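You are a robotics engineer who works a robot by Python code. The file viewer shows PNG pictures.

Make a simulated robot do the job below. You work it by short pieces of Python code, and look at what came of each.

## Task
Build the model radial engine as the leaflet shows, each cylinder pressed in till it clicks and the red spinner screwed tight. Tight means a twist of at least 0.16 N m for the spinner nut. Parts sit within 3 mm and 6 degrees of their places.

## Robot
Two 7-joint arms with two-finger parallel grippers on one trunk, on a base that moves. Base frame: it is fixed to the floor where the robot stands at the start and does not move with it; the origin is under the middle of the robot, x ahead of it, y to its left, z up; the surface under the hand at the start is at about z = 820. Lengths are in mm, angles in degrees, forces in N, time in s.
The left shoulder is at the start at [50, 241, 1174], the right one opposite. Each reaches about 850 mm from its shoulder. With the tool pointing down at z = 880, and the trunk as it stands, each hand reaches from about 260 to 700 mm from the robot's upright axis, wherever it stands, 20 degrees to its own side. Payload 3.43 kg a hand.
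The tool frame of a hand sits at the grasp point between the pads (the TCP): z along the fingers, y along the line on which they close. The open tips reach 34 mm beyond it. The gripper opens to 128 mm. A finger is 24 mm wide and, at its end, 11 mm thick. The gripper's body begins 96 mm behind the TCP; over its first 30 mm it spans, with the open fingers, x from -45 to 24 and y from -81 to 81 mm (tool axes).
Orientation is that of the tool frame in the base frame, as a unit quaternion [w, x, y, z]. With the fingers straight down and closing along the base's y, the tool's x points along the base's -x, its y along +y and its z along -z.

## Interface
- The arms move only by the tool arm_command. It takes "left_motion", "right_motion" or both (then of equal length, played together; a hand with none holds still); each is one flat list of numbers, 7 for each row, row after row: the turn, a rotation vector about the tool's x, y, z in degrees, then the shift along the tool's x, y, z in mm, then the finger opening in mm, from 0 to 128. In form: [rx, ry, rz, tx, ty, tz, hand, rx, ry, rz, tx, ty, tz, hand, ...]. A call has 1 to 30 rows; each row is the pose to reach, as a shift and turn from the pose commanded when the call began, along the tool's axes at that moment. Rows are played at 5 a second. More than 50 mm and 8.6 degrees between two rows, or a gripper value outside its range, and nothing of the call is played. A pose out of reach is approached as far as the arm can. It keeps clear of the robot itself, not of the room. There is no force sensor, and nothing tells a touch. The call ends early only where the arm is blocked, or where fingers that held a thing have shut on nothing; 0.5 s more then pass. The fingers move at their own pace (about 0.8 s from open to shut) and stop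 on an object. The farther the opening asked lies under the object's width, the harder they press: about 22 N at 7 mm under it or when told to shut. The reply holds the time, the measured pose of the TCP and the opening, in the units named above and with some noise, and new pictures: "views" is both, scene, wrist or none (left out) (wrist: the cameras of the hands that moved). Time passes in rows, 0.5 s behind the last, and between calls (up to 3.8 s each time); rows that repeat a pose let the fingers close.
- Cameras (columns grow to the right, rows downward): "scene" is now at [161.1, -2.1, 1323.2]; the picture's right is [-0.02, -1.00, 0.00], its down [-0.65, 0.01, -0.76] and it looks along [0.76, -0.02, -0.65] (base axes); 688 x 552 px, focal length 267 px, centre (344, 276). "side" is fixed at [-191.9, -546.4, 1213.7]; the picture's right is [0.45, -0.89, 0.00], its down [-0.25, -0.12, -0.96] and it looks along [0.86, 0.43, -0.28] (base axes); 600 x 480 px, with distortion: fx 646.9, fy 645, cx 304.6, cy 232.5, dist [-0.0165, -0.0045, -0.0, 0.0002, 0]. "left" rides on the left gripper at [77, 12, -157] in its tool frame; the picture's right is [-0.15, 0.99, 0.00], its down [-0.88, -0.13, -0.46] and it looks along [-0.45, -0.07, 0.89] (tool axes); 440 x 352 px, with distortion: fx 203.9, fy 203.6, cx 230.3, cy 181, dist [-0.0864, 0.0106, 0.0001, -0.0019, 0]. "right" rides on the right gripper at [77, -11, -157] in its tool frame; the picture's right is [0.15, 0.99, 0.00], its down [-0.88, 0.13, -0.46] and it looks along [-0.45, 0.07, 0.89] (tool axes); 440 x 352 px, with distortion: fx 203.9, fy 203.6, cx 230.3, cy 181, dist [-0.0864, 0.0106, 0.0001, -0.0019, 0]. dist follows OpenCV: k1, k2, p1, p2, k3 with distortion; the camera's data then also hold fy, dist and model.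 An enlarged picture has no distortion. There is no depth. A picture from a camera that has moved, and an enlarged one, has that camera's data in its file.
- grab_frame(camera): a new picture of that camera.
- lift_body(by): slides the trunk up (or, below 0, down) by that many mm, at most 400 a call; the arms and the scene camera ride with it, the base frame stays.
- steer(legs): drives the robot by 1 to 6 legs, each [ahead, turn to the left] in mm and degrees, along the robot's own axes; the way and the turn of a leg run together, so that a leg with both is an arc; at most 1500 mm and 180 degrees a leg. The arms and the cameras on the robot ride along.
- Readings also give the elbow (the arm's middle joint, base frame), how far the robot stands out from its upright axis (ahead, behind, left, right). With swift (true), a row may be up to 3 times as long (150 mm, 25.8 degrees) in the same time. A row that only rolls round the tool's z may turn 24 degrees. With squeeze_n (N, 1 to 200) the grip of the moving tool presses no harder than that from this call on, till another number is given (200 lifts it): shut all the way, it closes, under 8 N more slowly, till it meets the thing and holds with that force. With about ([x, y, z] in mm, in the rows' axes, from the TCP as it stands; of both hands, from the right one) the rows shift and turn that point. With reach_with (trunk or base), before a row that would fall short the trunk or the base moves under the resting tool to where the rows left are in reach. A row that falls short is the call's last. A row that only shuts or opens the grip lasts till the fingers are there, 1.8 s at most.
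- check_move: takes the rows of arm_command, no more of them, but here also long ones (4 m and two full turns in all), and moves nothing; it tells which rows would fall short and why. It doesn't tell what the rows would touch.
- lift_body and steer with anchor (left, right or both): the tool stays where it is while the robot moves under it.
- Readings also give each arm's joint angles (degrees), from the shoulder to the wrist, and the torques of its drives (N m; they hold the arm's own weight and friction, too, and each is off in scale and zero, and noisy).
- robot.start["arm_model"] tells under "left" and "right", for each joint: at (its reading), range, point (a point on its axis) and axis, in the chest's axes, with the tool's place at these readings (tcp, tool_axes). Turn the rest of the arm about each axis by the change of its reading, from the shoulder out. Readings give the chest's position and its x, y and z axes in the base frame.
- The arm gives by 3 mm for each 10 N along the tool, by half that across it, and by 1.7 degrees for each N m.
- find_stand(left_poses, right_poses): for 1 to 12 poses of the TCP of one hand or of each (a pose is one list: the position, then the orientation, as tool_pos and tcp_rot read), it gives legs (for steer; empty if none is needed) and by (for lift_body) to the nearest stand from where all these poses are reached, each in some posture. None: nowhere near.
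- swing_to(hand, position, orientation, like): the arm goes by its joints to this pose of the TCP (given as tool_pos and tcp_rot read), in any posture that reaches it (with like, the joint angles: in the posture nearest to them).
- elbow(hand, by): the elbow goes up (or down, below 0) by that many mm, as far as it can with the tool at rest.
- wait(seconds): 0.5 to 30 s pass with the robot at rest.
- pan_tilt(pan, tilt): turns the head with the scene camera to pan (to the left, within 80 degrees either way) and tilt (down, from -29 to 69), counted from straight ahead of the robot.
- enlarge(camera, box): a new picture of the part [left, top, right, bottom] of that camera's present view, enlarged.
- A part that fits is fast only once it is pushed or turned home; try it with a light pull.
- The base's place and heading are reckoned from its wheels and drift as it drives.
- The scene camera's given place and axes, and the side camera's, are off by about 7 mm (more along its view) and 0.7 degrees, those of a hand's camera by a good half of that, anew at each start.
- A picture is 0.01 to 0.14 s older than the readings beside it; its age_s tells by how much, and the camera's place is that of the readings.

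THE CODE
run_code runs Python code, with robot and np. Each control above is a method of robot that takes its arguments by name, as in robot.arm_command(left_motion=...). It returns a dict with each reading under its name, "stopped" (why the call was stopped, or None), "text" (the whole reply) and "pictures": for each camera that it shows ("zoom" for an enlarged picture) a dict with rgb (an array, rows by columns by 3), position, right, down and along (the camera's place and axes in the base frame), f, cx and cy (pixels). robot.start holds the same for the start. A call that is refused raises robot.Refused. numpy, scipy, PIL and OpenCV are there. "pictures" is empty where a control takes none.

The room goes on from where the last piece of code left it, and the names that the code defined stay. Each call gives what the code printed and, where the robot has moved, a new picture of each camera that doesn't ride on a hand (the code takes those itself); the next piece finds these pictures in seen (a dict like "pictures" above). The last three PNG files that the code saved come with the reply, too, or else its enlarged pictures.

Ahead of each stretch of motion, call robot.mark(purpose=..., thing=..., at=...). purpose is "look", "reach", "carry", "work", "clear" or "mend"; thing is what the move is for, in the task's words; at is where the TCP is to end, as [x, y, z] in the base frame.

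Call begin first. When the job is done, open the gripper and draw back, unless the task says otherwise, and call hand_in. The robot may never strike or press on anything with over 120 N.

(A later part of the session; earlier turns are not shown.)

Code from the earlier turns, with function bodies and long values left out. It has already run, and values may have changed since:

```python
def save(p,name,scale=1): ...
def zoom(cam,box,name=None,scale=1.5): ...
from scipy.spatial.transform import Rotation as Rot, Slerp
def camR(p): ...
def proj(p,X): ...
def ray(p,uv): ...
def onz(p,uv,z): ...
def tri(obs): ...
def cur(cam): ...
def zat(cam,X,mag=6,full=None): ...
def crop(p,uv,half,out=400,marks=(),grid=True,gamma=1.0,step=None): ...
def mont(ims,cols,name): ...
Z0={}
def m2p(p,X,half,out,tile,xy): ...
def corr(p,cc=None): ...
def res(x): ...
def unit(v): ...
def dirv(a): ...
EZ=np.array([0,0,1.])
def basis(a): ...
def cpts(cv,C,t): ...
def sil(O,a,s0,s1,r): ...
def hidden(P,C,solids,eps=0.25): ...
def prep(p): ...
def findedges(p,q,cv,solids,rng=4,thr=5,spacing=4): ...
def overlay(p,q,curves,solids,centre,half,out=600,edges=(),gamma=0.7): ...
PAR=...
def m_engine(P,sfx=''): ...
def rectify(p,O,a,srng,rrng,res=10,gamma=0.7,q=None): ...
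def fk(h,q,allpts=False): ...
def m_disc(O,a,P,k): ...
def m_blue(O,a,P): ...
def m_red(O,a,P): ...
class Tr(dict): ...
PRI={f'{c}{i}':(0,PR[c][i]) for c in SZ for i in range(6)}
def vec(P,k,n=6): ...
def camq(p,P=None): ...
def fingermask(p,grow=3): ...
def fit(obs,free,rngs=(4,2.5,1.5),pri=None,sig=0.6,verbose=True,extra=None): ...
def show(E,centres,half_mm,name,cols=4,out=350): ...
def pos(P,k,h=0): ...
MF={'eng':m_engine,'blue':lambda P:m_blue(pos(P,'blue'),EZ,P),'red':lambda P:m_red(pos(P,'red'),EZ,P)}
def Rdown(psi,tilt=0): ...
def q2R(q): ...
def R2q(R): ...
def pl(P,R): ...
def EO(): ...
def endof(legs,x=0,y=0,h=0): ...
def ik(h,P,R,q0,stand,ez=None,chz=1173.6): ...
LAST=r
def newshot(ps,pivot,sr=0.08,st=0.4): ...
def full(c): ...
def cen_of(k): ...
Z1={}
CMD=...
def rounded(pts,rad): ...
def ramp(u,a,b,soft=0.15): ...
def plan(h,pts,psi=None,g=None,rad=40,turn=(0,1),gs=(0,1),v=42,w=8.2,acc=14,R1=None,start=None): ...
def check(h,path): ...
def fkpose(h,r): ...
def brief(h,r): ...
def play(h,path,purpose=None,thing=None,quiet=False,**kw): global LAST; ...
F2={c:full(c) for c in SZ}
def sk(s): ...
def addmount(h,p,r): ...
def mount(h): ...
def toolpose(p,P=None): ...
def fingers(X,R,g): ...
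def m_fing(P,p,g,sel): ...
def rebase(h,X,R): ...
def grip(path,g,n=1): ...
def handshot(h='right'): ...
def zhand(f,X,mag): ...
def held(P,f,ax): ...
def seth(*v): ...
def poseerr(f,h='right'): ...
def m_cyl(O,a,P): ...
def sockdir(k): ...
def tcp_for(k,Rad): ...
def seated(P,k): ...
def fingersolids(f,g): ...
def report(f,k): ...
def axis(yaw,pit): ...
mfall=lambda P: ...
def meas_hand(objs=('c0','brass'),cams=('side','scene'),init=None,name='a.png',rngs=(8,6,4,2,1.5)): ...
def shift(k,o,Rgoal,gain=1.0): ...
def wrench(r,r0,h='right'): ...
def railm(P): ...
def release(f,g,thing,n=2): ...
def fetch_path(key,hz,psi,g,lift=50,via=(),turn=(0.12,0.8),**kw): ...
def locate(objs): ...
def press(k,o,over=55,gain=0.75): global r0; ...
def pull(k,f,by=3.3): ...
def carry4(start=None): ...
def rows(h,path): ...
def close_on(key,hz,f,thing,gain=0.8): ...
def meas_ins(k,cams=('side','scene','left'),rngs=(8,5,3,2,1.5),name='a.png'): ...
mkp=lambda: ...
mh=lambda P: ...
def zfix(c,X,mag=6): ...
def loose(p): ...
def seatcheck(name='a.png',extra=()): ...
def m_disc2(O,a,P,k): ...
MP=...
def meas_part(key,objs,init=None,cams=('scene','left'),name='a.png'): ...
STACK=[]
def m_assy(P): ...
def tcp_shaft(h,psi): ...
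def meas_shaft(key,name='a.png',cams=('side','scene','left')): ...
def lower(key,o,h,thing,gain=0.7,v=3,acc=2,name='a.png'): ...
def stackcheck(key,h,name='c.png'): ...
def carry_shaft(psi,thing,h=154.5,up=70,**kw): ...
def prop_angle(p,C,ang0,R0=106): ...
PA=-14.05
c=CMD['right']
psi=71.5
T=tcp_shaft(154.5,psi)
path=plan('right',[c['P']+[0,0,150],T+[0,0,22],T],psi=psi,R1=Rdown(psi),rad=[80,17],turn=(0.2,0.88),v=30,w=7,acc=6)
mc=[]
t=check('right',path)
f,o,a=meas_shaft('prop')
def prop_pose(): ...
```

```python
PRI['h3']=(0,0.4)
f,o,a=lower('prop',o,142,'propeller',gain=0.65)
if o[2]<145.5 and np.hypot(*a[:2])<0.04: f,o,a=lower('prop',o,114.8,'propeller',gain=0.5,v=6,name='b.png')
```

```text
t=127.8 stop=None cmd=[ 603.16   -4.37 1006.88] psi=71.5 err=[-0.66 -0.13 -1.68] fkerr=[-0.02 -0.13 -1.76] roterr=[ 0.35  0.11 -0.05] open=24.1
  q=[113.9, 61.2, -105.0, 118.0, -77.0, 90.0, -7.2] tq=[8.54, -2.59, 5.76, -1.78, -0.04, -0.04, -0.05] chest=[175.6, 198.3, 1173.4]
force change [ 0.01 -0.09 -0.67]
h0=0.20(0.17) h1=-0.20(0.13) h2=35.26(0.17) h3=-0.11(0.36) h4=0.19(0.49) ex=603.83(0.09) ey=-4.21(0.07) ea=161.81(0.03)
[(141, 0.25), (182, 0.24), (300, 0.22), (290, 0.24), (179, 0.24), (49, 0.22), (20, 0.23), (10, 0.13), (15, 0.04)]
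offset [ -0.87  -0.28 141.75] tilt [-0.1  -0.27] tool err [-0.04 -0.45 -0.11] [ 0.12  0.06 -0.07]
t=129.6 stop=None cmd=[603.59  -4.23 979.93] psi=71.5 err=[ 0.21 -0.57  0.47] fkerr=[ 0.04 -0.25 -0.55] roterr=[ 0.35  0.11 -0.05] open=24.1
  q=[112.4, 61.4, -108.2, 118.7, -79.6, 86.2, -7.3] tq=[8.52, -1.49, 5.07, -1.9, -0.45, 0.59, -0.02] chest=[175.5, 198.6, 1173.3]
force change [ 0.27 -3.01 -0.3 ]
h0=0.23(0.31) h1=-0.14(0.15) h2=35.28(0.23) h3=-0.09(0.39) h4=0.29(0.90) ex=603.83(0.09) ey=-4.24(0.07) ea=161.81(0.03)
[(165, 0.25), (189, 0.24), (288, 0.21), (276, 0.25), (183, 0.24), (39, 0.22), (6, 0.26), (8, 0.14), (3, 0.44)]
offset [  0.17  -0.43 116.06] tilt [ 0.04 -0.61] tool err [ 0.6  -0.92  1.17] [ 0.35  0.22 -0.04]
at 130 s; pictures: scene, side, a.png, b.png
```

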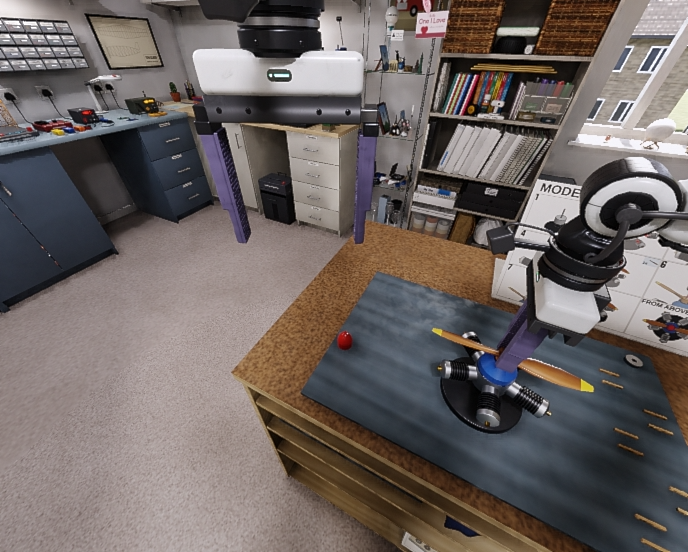

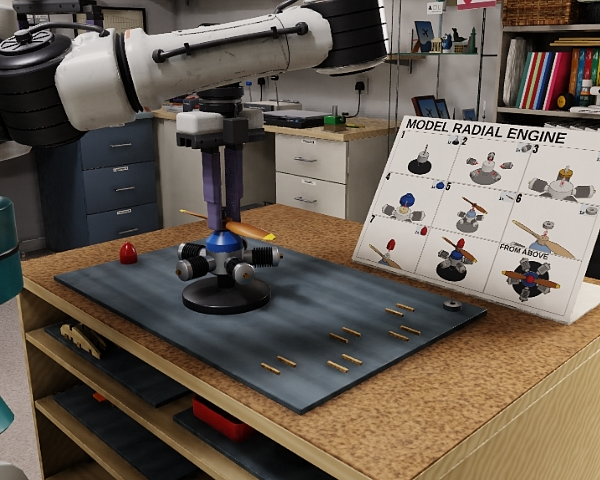

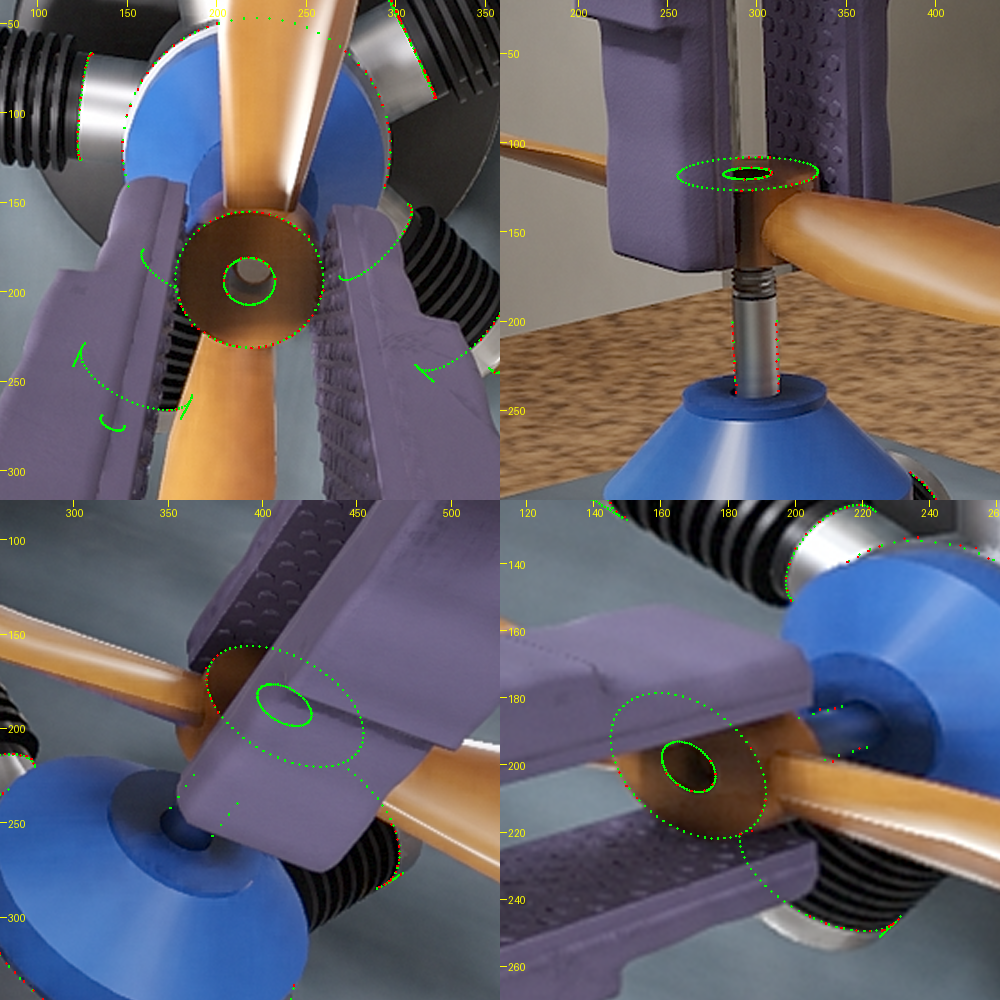

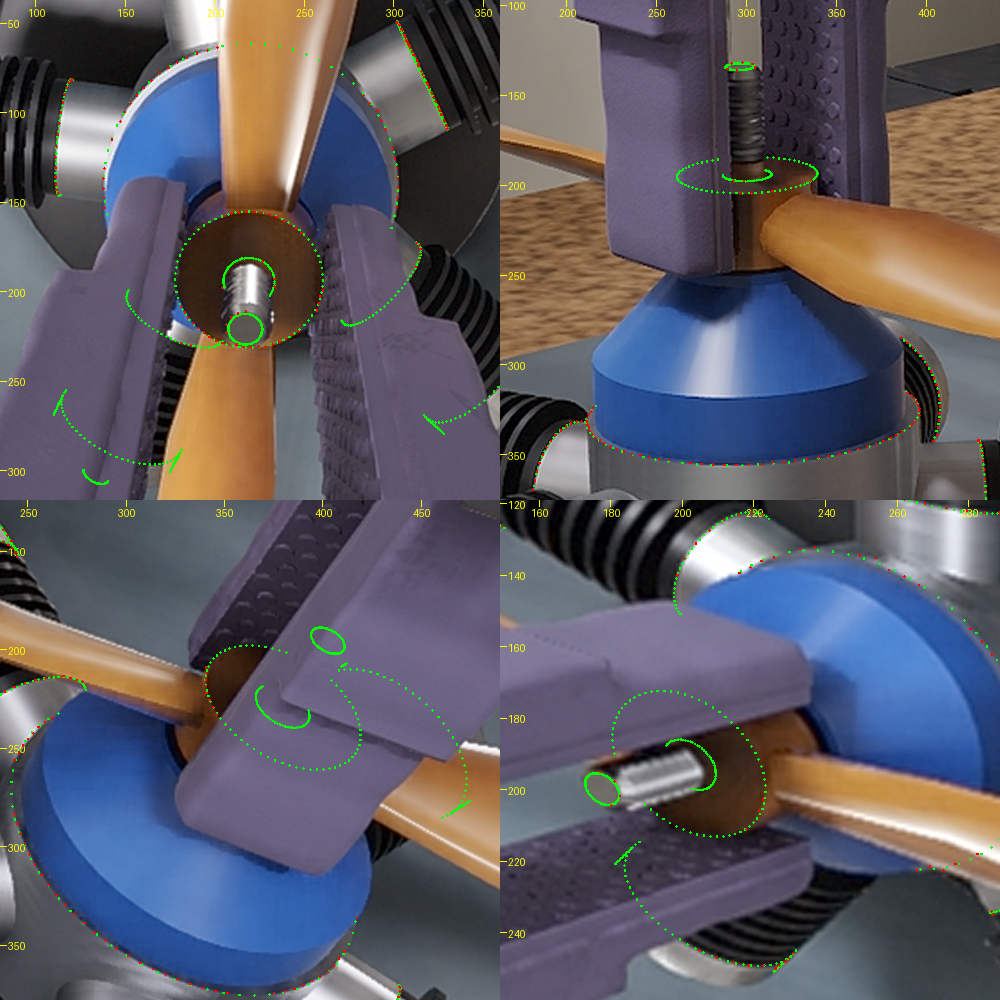

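```python
c=CMD['right']; P=c['P']+[0.2,0.3,-1.1]
r=play('right',[{**c,'P':P}],'carry','propeller',quiet=True)
r=play('right',[{**c,'P':P,'g':40}],'clear','propeller',quiet=True)
path=fetch_path('washer',38.5,55,45,lift=62,turn=(0.2,0.8)); t=check('right',path); print(len(path),t); assert t.startswith('every')
r=play('right',path,'reach','washer')
f,obs=locate(['washer'])
stackcheck('prop',115); STACK.append(('prop',115)); o=np.array([PAR['kx'],PAR['ky'],PAR['kz']]); prop_pose()
pf=zfix('side',pos(PAR,'washer',15)); g=LAST['right_opening']
E,sd=fit(obs+[(pf,lambda P:m_fing(P,f,g,(0,4,5)))],sk(f['shot']),(5,3,1.5)); print(poseerr(f)); show(E,[pos(PAR,'washer',12)]*2,45,'a.png',2,550)
```

```text
17 every row is in reach
t=134.6 stop=None cmd=[ 720.27 -336.33  868.26] psi=55.0 err=[ 1.13  2.63 -1.26] fkerr=[ 1.32  2.82 -1.57] roterr=[0.05 0.15 0.44] open=43.2
  q=[96.0, 68.7, -115.2, 57.3, -77.2, 75.1, -60.0] tq=[9.75, -0.62, 5.02, -1.28, -0.1, -0.06, -0.01] chest=[175.3, 197.9, 1171.9]

[(92, 0.22)]
tool err [ 1.23  2.1  -1.28] [-0.03  0.21  0.31]
ex=603.79(0.09) ey=-4.25(0.06) ea=161.80(0.03) kx=0.10(0.18) ky=-0.48(0.17) kz=115.02(0.09) ka=-0.18(0.56) kb=0.16(0.52)
[(312, 0.22), (294, 0.24), (206, 0.22), (39, 0.2), (54, 0.2), (32, 0.19)]
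[('side', [(71.25, 113.6, 69), (71.56, 105.1, 370)]), ('scene', [(72.51, 107.1, 324), (71.66, 106.9, 763)]), ('left', [(74.48, 106.0, 158), (70.5, 108.2, 291)])]

[(92, 0.01), (32, 0.27)]
(array([ 1.28,  2.22, -0.97]), array([-0.03,  0.21,  0.27]))
at 135 s; pictures: scene, side, c.png, a.png
```

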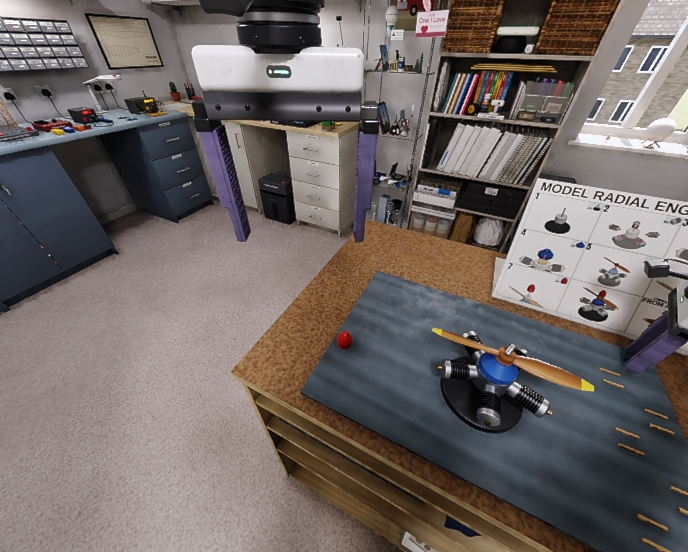

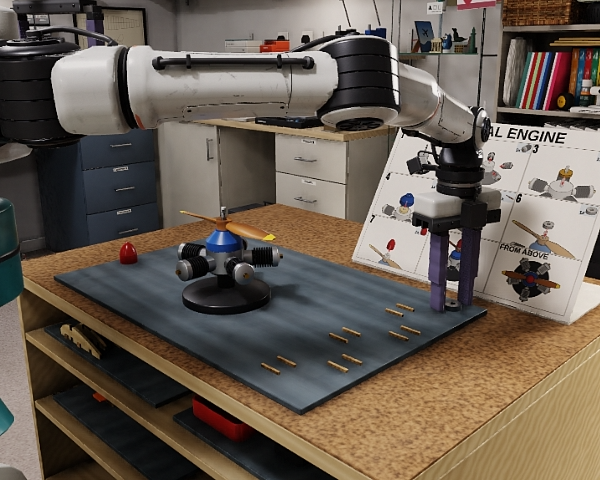

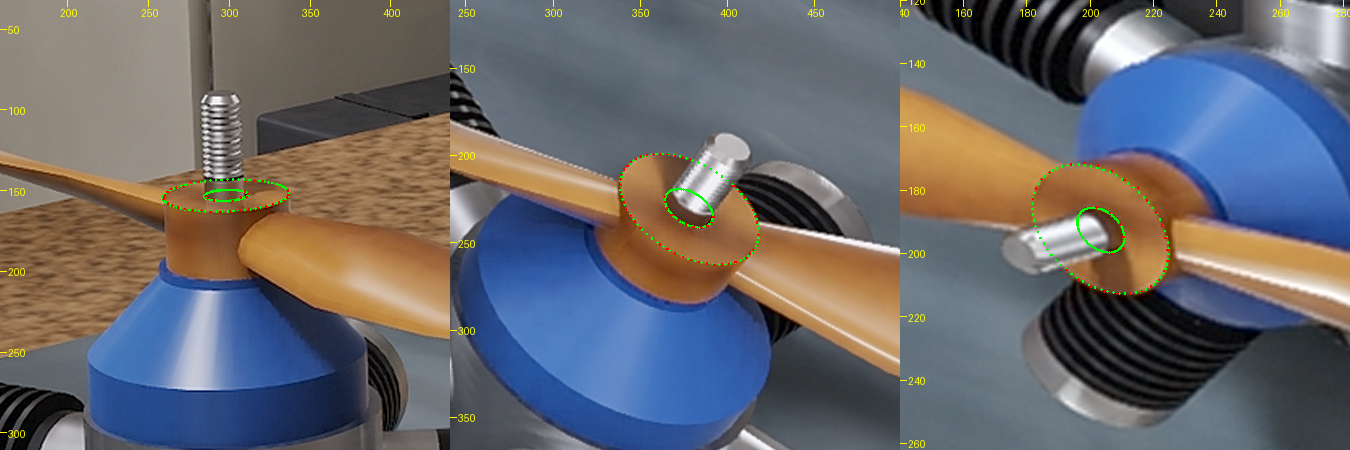

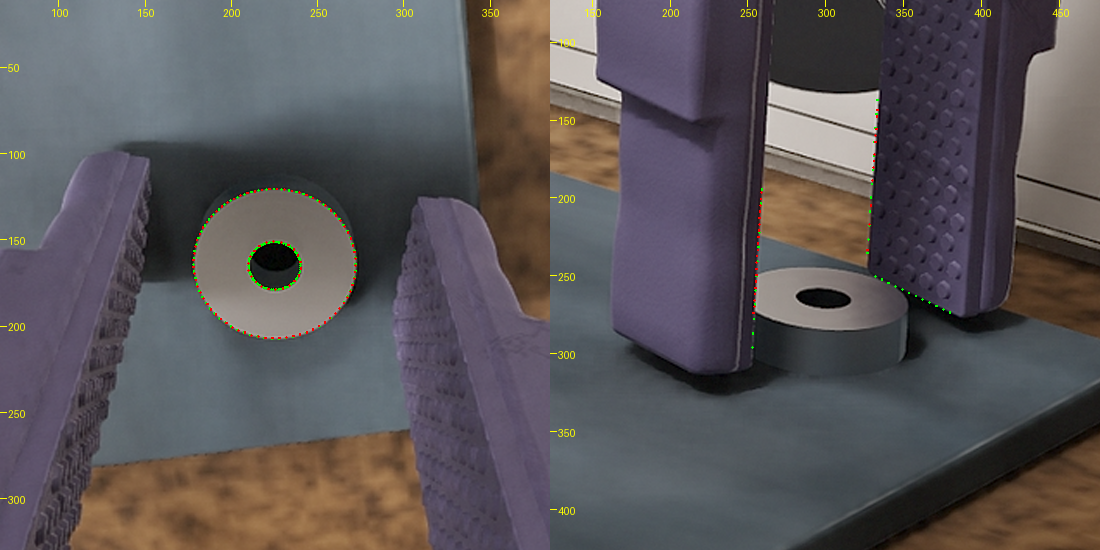

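```python
r=close_on('washer',34.7,f,'washer',0.85)
f=meas_part('washer',['washer'],pos(PAR,'washer'),cams=('side',),name='b.png')
assert 24<LAST['right_opening']<28 and PAR['h2']<37 and abs(PAR['h4'])<2
c=CMD['right']; psi=55; T=tcp_shaft(154.5,psi)
path=plan('right',[c['P']+[0,0,125],T+[35,-100,24],T+[0,0,20],T],psi=psi,R1=Rdown(psi),rad=[80,50,16],v=34,acc=6)
r=play('right',path,'carry','washer')
f,o,a=meas_shaft('washer')
```

```text
correction [-1.28 -2.22 -2.83]
t=135.6 stop=None cmd=[ 719.18 -338.22  865.85] psi=55.0 err=[ 1.62  1.92 -0.45] fkerr=[ 1.04  1.42 -0.71] roterr=[0.05 0.15 0.44] open=26.0
  q=[95.7, 68.8, -115.2, 56.8, -77.0, 75.0, -60.5] tq=[9.44, -0.86, 4.96, -1.75, 0.0, -0.03, -0.04] chest=[175.3, 197.9, 1171.9]

[(67, 0.23)]
tool err [ 1.33  1.69 -0.54] [-0.01  0.3   0.22]
expected [ 0.14  0.   35.55  0.    0.    0.  ]
h0=0.16(0.09) h1=-0.14(0.08) h2=35.54(0.07) h3=0.03(0.34) h4=0.66(0.44)
[(75, 0.22), (24, 0.27)]
t=140.0 stop=None cmd=[ 603.81   -4.47 1019.79] psi=55.0 err=[-0.41  0.97 -0.39] fkerr=[ 0.03  1.11 -1.8 ] roterr=[0.15 0.21 0.44] open=26.0
  q=[117.1, 60.3, -106.6, 117.1, -74.8, 90.5, 8.7] tq=[9.14, -2.44, 5.97, -1.71, -0.12, -0.09, 0.0] chest=[175.7, 198.2, 1173.9]
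h0=-0.28(0.09) h1=-0.07(0.09) h2=36.65(0.17) h3=-0.11(0.32) h4=0.17(0.32) ex=603.85(0.09) ey=-4.23(0.07) ea=161.81(0.03)
[(149, 0.25), (180, 0.24), (281, 0.21), (277, 0.24), (185, 0.24), (82, 0.08), (48, 0.03), (12, 0.15), (9, 0.02)]
offset [ -0.06   0.47 153.1 ] tilt [ 0.08 -0.07] tool err [ 0.37  0.9  -0.29] [-0.01  0.27  0.22]
at 140 s; pictures: scene, side, b.png, a.png
```

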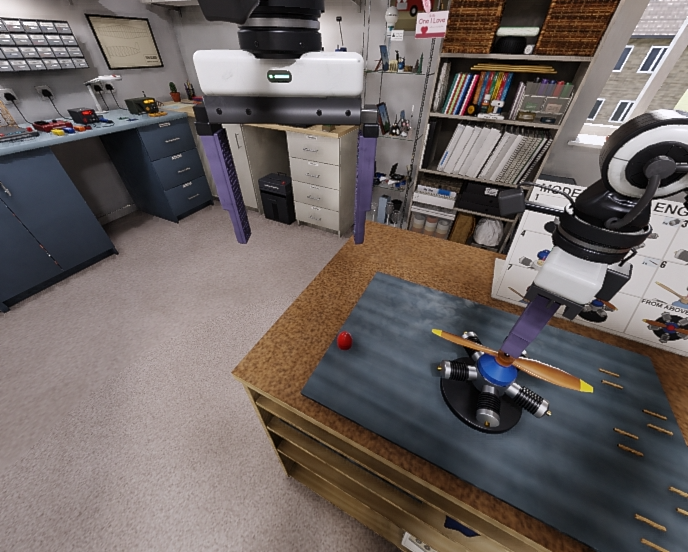

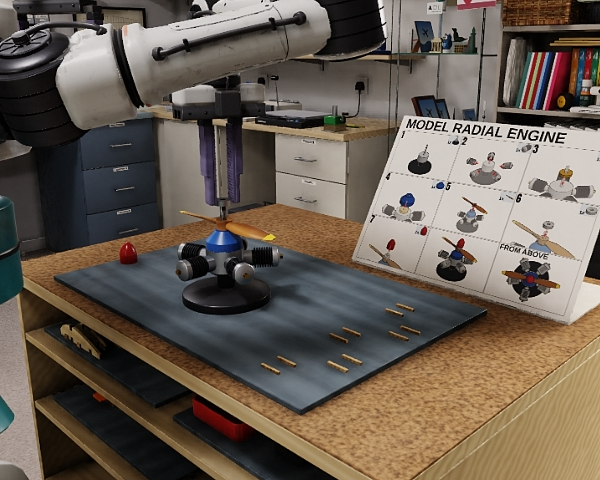

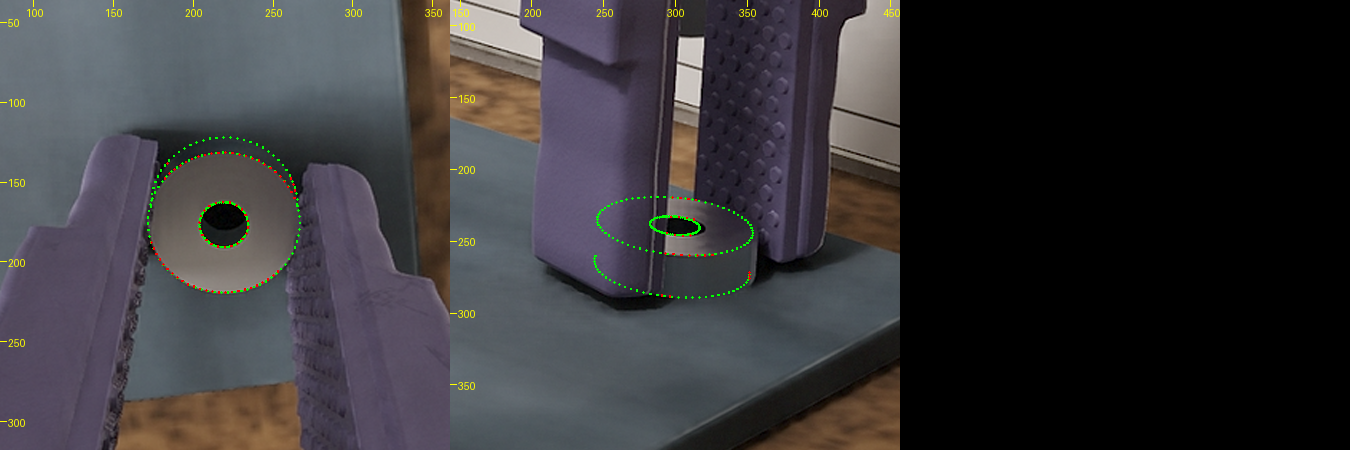

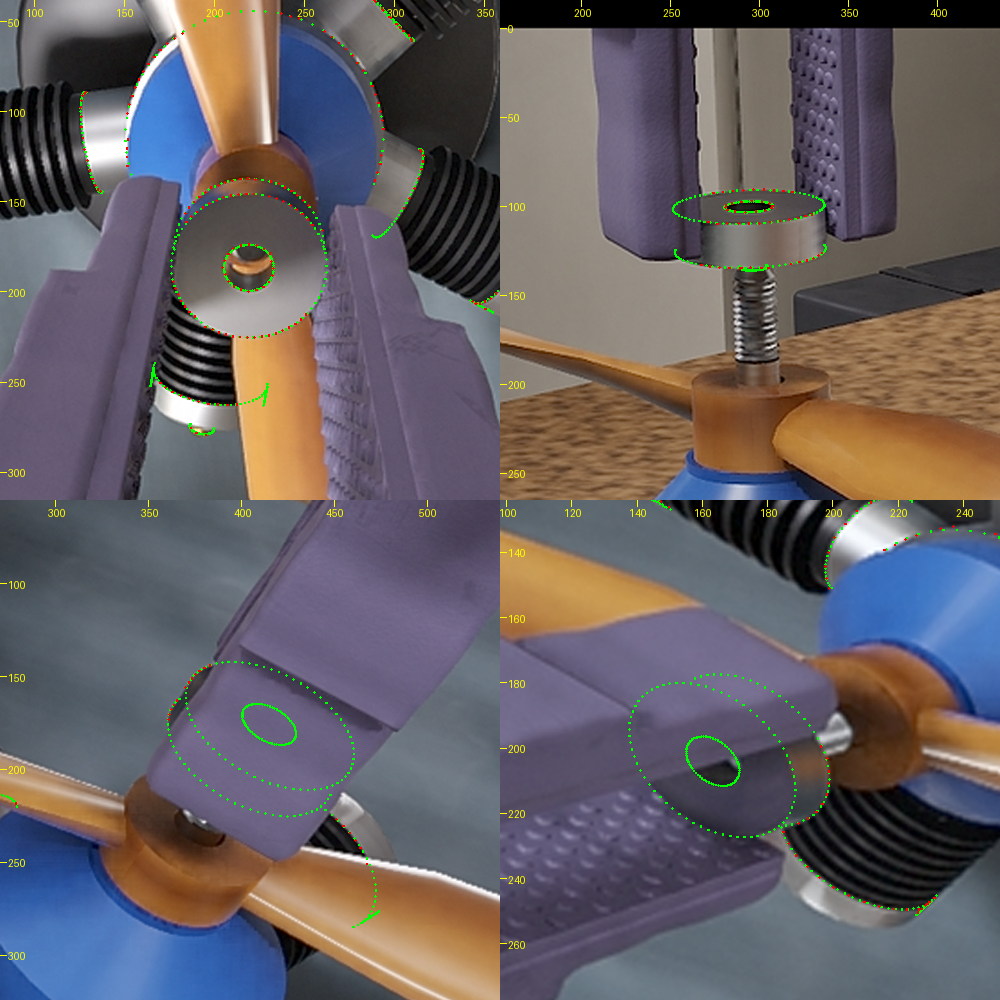

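```python
f,o,a=lower('washer',o,143,'washer',gain=0.6)
if o[2]<146 and np.hypot(*a[:2])<0.04: f,o,a=lower('washer',o,128.6,'washer',gain=0.5,v=4,name='b.png')
```

```text
t=141.3 stop=None cmd=[ 603.85   -4.75 1009.7 ] psi=55.0 err=[-0.05  2.15  0.  ] fkerr=[-0.1   0.22 -0.75] roterr=[0.05 0.15 0.44] open=26.0
  q=[116.1, 60.6, -107.1, 117.5, -75.9, 89.6, 8.6] tq=[8.28, -2.25, 5.66, -1.6, -0.13, -0.04, 0.04] chest=[175.6, 198.2, 1173.9]
force change [-0.05 -0.18 -1.85]
h0=-0.31(0.09) h1=-0.12(0.08) h2=36.75(0.17) h3=-0.16(0.31) h4=0.18(0.33) ex=603.86(0.09) ey=-4.23(0.07) ea=161.82(0.03)
[(152, 0.25), (181, 0.22), (278, 0.22), (280, 0.23), (175, 0.23), (77, 0.22), (48, 0.02), (11, 0.07), (9, 0.02)]
offset [  0.19  -0.76 144.56] tilt [ 0.05 -0.09] tool err [ 0.66 -0.07  1.36] [0.04 0.28 0.27]
t=142.8 stop=None cmd=[603.75  -4.37 993.74] psi=55.0 err=[-0.35  0.67  1.16] fkerr=[ 0.22 -0.22 -0.21] roterr=[0.2  0.11 0.28] open=26.0
  q=[114.3, 61.1, -107.8, 118.3, -77.9, 87.7, 8.9] tq=[7.65, -1.76, 4.59, -1.62, -0.22, 0.47, -0.03] chest=[175.8, 198.3, 1173.8]
force change [-0.52 -1.99 -1.68]
h0=-0.25(0.09) h1=-0.17(0.09) h2=36.47(0.16) h3=-0.13(0.32) h4=-0.06(0.39) ex=603.79(0.09) ey=-4.28(0.07) ea=161.81(0.03)
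[(159, 0.24), (196, 0.23), (284, 0.21), (275, 0.24), (176, 0.24), (65, 0.23), (41, 0.22), (12, 0.19), (7, 0.06)]
offset [ -0.16  -0.61 129.05] tilt [ 0.15 -0.17] tool err [ 0.3  -0.6   1.53] [0.29 0.22 0.24]
at 143 s; pictures: scene, side, a.png, b.png
```

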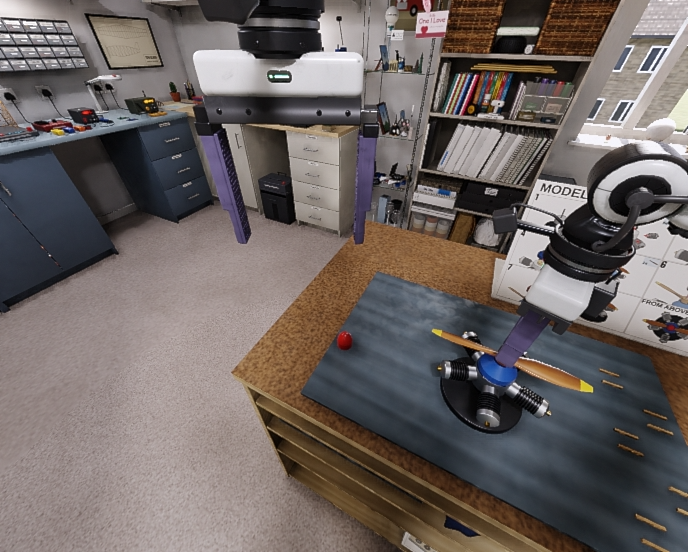

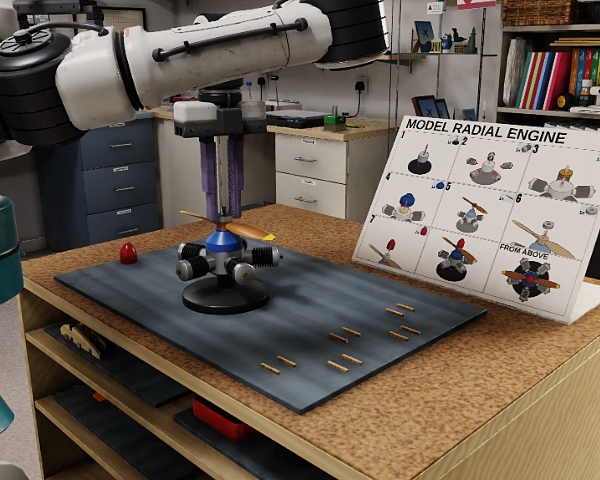

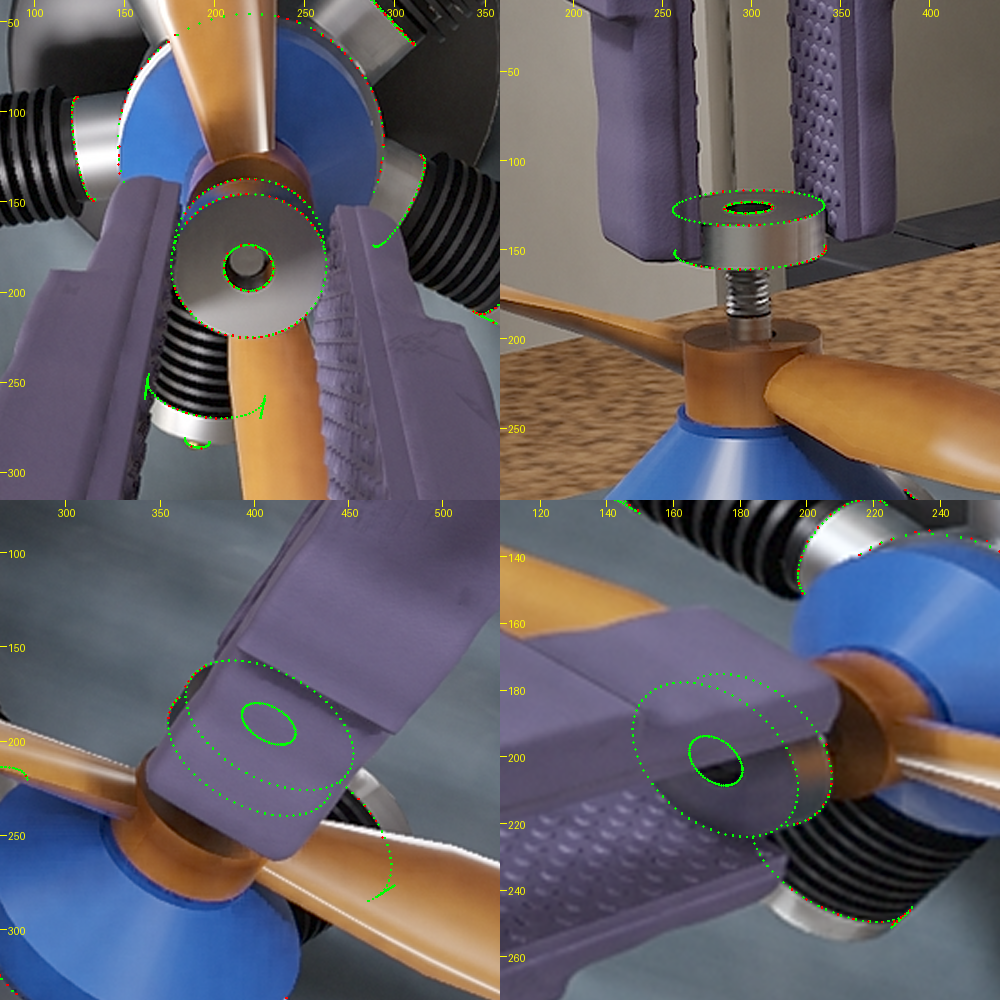

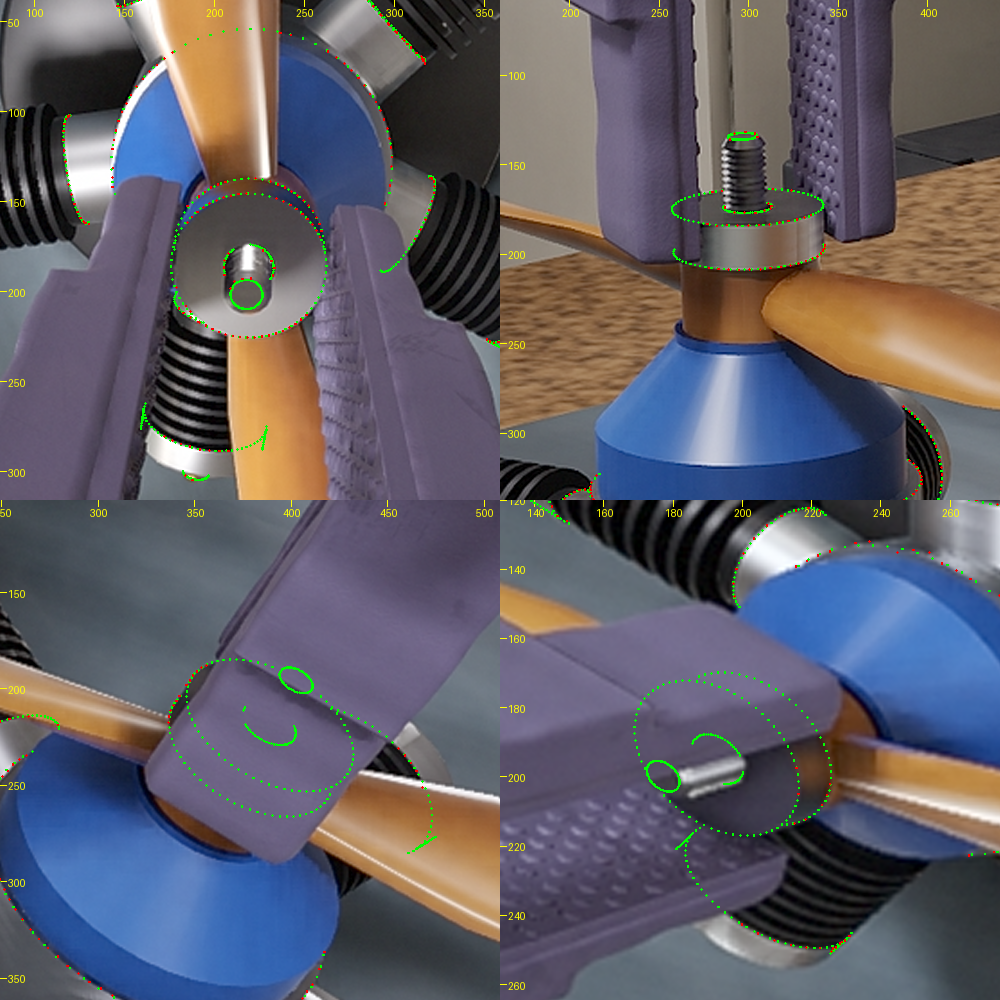

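```python
def mk2():
    pr=fetch_path('red',40,140,50,lift=42,via=[EO()+dirv(75)*140+EZ*200],turn=(0.12,0.85))
    pl_=plan('left',[[528,462,1175]],v=36,acc=12); pl_=pl_+[pl_[-1]]*(len(pr)-len(pl_)); return pr,pl_
pr,pl_=mk2(); t=robot.check_move(right_motion=rows('right',pr),left_motion=rows('left',pl_))['text']; print(len(pr),t,[round(float(np.linalg.norm((a['P']-b['P'])[:2]))) for a,b in zip(pr,pl_)]); assert t.startswith('every')
release(f,42,'washer',1)
pr,pl_=mk2()
r=play('right',pr,'reach','red spinner',left_motion=rows('left',pl_)); CMD['left']=dict(pl_[-1]); print(r['left_tool_pos'])
f,obs=locate(['red']); save(f,'a.png',1.5)
```

```text
19 every row is in reach [318, 333, 354, 361, 369, 376, 372, 359, 341, 324, 309, 294, 280, 266, 252, 249, 249, 249, 249]
t=147.9 stop=None cmd=[673.7  259.68 869.76] psi=140.0 err=[ 0.4   1.52 -0.16] fkerr=[ 0.45  1.35 -1.26] roterr=[0.29 0.14 0.23] open=50.5
  q=[90.9, 9.3, -104.5, 74.6, -85.1, 76.2, -66.6] tq=[14.4, 0.73, 5.96, -0.47, 0.07, -0.04, -0.01] chest=[175.6, 198.2, 1173.5]
[527.9, 460.9, 1176.3]

[(69, 0.23)]
tool err [1.4  0.89 0.5 ] [ 0.25 -0.05  0.22]
at 148 s; pictures: scene, side, a.png
```

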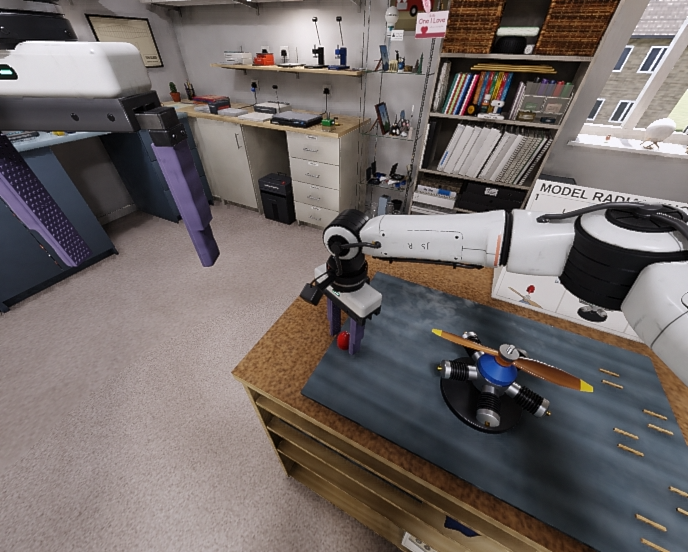

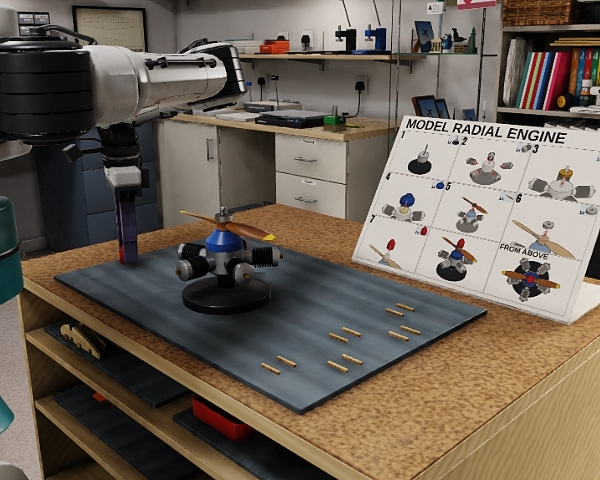

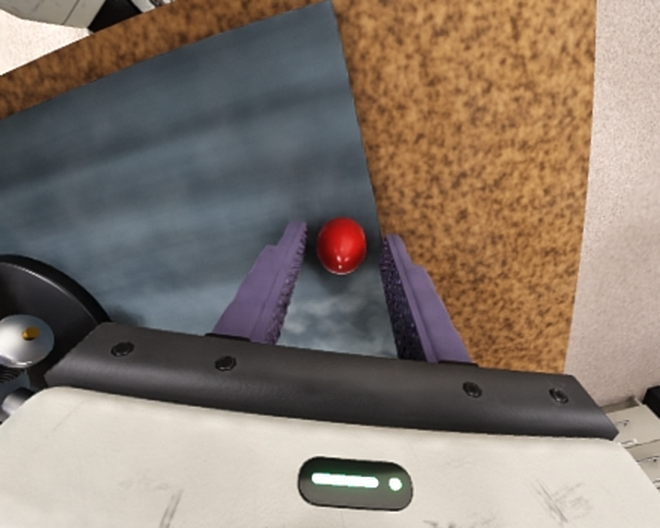

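```python
_cpts=cpts
def cpts(cv,C,t):
    if cv[0]!='f': return _cpts(cv,C,t)
    _,O,a,s0,r0_,s1,r1,sg=cv; w=C-O; hh=w@a; w=w-a*hh; d=np.linalg.norm(w); w=w/d; n=np.cross(a,w); m=(r1-r0_)/(s1-s0); c=np.clip((r0_+m*(hh-s0))/d,-0.98,0.98)
    t=0.15+0.7*t; ins=0.7 if abs(c)>=0.98 else 1
    return O+np.outer(s0+(s1-s0)*t,a)+np.outer((r0_+(r1-r0_)*t)*ins,c*w+sg*np.sqrt(1-c*c)*n)
PAR.update(rr1=13.3,rr2=8.0,rr3=0.5)
def m_red(O,a,P):
    pr=[(16,16),(25.5,P['rr1']),(34,P['rr2']),(40,P['rr3'])]
    cv=[('c',O,a,0,16),('c',O,a,16,16)]+sil(O,a,1,15,16)+[('f',O,a,*pr[i],*pr[i+1],sg) for i in range(3) for sg in(1,-1)]
    return cv,[(O,a,0,s,np.interp(s,*zip(*pr))-(0.2 if s>16 else 0)) for s in(16,18,20,23,25.5,28,31,34,36,38)]
MP['red']=m_red
ob=[(p,MF['red']) for p in(Z0['red','side'],Z0['red','scene'],Z1['red','scene'],Z1['red','left'])]+[(obs[0][0],MF['red'])]
E,sd=fit(ob,['rr1','rr2','rr3','redx','redy']+sk(f['shot']),(4,2.5,1.5)); show(E,[pos(PAR,'red',18)]*5,32,'b.png',5,300); print(poseerr(f))
stackcheck('washer',129); STACK.append(('washer',129))
r=close_on('red',36.5,f,'red spinner',0.92)
f=meas_part('red',['red'],pos(PAR,'red'),cams=('scene','side'))
```

```text
rr1=13.17(0.10) rr2=7.74(0.16) rr3=-0.50(0.37) redx=673.71(0.05) redy=259.69(0.04)
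[(98, 0.25), (68, 0.25), (71, 0.26), (81, 0.24), (81, 0.18)]
(array([1.41, 0.91, 0.4 ]), array([ 0.25, -0.06,  0.22]))
ex=603.81(0.09) ey=-4.25(0.06) ea=161.81(0.03) kx=-0.07(0.10) ky=-0.52(0.10) kz=128.97(0.07) ka=-0.25(0.42) kb=0.09(0.38)
[(313, 0.23), (290, 0.23), (196, 0.21), (64, 0.13), (91, 0.18), (36, 0.21)]
correction [-1.4  -0.91 -3.9 ]
t=149.0 stop=None cmd=[672.41 258.85 866.17] psi=140.0 err=[ 0.39  1.25 -0.67] fkerr=[ 0.78  1.22 -1.26] roterr=[0.25 0.03 0.12] open=30.8
  q=[90.6, 9.5, -104.7, 75.0, -85.5, 75.8, -66.3] tq=[13.82, 0.25, 5.86, -1.16, -0.02, -0.03, 0.01] chest=[175.6, 198.2, 1173.5]

[(47, 0.24)]
tool err [1.51 0.72 0.52] [ 0.3  -0.04  0.14]
expected [ 0.13  0.   36.93  0.    0.    0.  ]
h0=0.14(0.09) h1=-0.11(0.09) h2=36.72(0.13) h3=-0.35(0.21) h4=-0.75(0.35)
[(57, 0.27), (31, 0.03), (29, 0.42)]
at 149 s; pictures: scene, side, b.png, c.png, a.png
```

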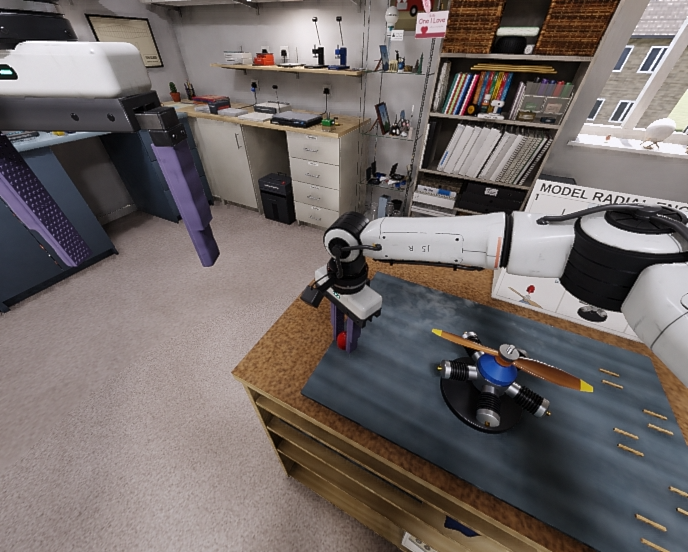

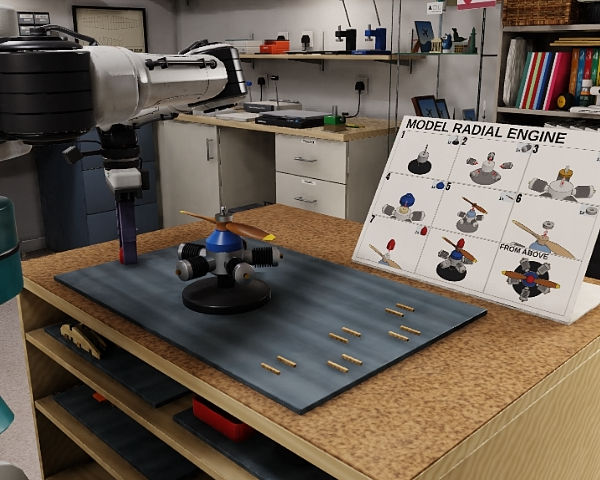

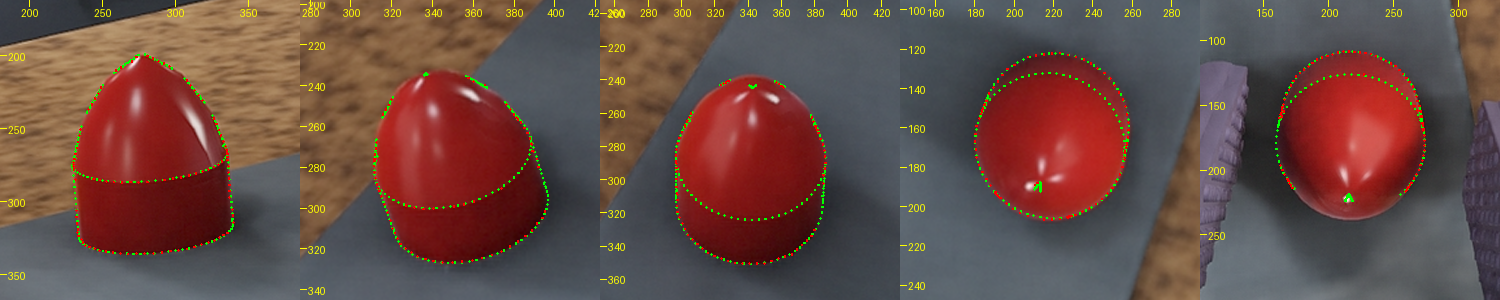

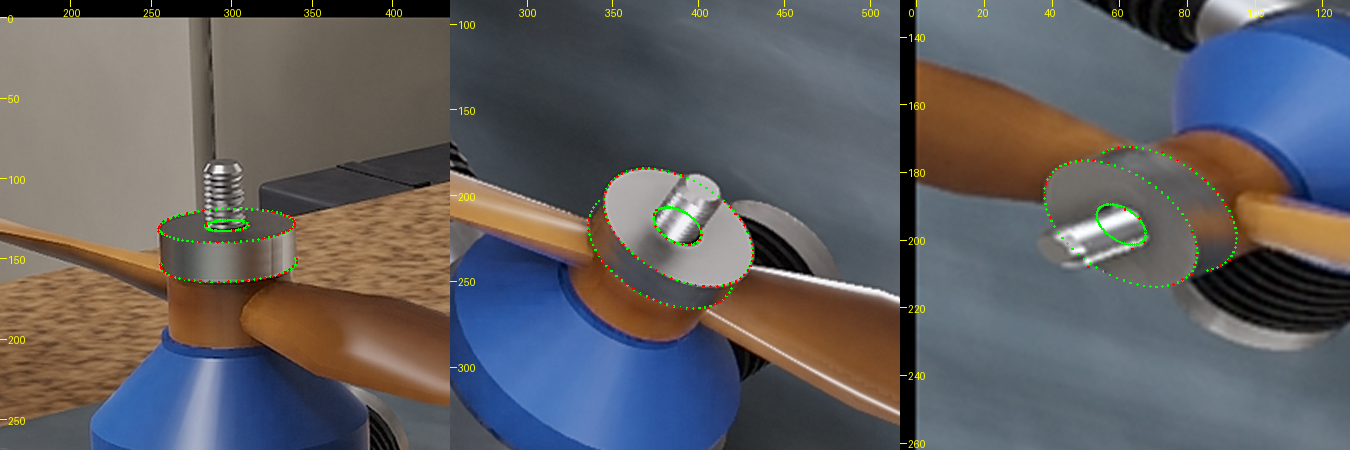

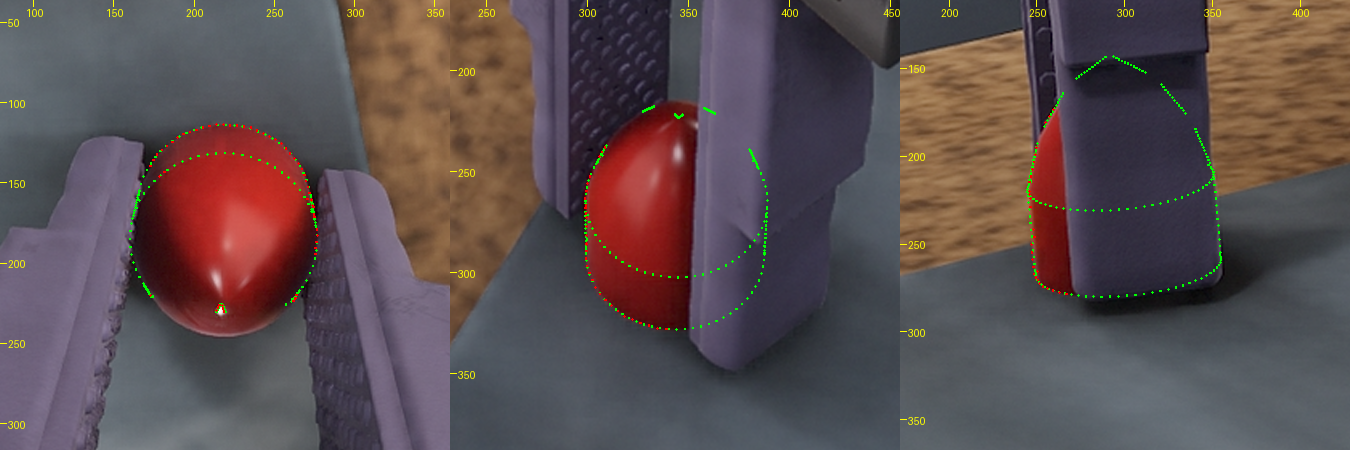

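```python
PAR.update(rr3=0.05,h3=0.,h4=0.)
def meas_shaft(key,name='a.png',cams=('side','scene')):
    f=handshot(); mh=lambda P:MP[key](*held(P,f,(0,0,-1)),P); O=held(PAR,f,(0,0,-1))[0]; fs=fingersolids(f,LAST['right_opening']+1)
    pe=zhand(f,EO()+EZ*75,1.9); pc=zhand(f,O,3.2); px=[zfix(c,EO()+EZ*(126 if c=='side' else 110),{'side':4.2,'scene':4.3,'left':3.5}[c]) for c in cams]
    mk=lambda:[(p,m_assy,fs+mh(PAR)[1]) for p in [pe,pc]+px]+[(pc,mh,m_engine(PAR)[1])]+[(p,mh,fs+m_assy(PAR)[1]) for p in px]
    fr=sk(f['shot'])+sum([loose(p) for p in px],[]); n=len(px)
    fit(mk()[:n+2],fr,(9,5,2.5),verbose=False); E,sd=fit(mk(),fr+['h0','h1','h2','h3','h4','ex','ey','ea'],(7,4,2.5,1.5))
    both=lambda P:tuple(a+b for a,b in zip(m_assy(P),mh(P))); O,a=held(PAR,f,(0,0,-1))
    if name: show([(E[1+i][0],both,None,E[1+i][3]+E[2+n+i][3]) for i in range(n+1)],[O]*(n+1),45,name,3,450)
    o=O-EO(); print('offset',o,'tilt',np.degrees(a[:2]),'tool err',*poseerr(f)); return f,o,a
c=CMD['right']; psi=222; T=tcp_shaft(154.5,psi)
path=plan('right',[c['P']+[0,0,125],T+dirv(75)*135+[0,0,20],T+[0,0,20],T],psi=psi,R1=Rdown(psi),rad=[80,50,16],turn=(0.1,0.88),v=34,acc=6)
t=check('right',path); print(len(path),t); assert t.startswith('every')
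r=play('right',path,'carry','red spinner')
f,o,a=meas_shaft('red')
def roll(dpsi,dz=0,w=22,start=None,g=None):
    c=start or CMD['right']; n=max(int(np.ceil(abs(dpsi)/w+(1 if abs(dpsi)>2*w else 0))),1); st=np.ones(n)
    if n>3: st[0]=st[-1]=0.5
    u=np.cumsum(st)/st.sum()
    return [dict(P=c['P']+EZ*dz*x,psi=c['psi']+dpsi*x,R=c['R']@Rot.from_euler('z',-dpsi*x,degrees=True).as_matrix(),g=c['g'] if g is None else g) for x in u]
print(check('right',roll(-330)))
```

```text
20 every row is in reach
t=153.4 stop=None cmd=[ 603.84   -4.07 1020.98] psi=222.0 err=[ 0.16 -0.83 -2.88] fkerr=[-0.85 -0.43 -3.38] roterr=[0.09 0.4  0.09] open=30.8
  q=[104.1, 61.4, -91.1, 117.2, -78.5, 97.1, -156.6] tq=[8.8, -0.68, 6.07, -1.26, 0.02, -0.01, -0.05] chest=[175.6, 198.1, 1173.6]
h0=0.02(0.11) h1=-0.21(0.10) h2=36.97(0.21) h3=0.20(0.25) h4=-0.88(0.33) ex=603.87(0.11) ey=-4.23(0.08) ea=161.81(0.03)
[(129, 0.24), (168, 0.23), (254, 0.21), (266, 0.24), (61, 0.29), (41, 0.17), (31, 0.25)]
offset [ -0.86  -0.75 152.63] tilt [-0.46 -0.51] tool err [-0.74 -0.79 -1.61] [0.07 0.33 0.07]
every row is in reach
at 153 s; pictures: scene, side, a.png
```

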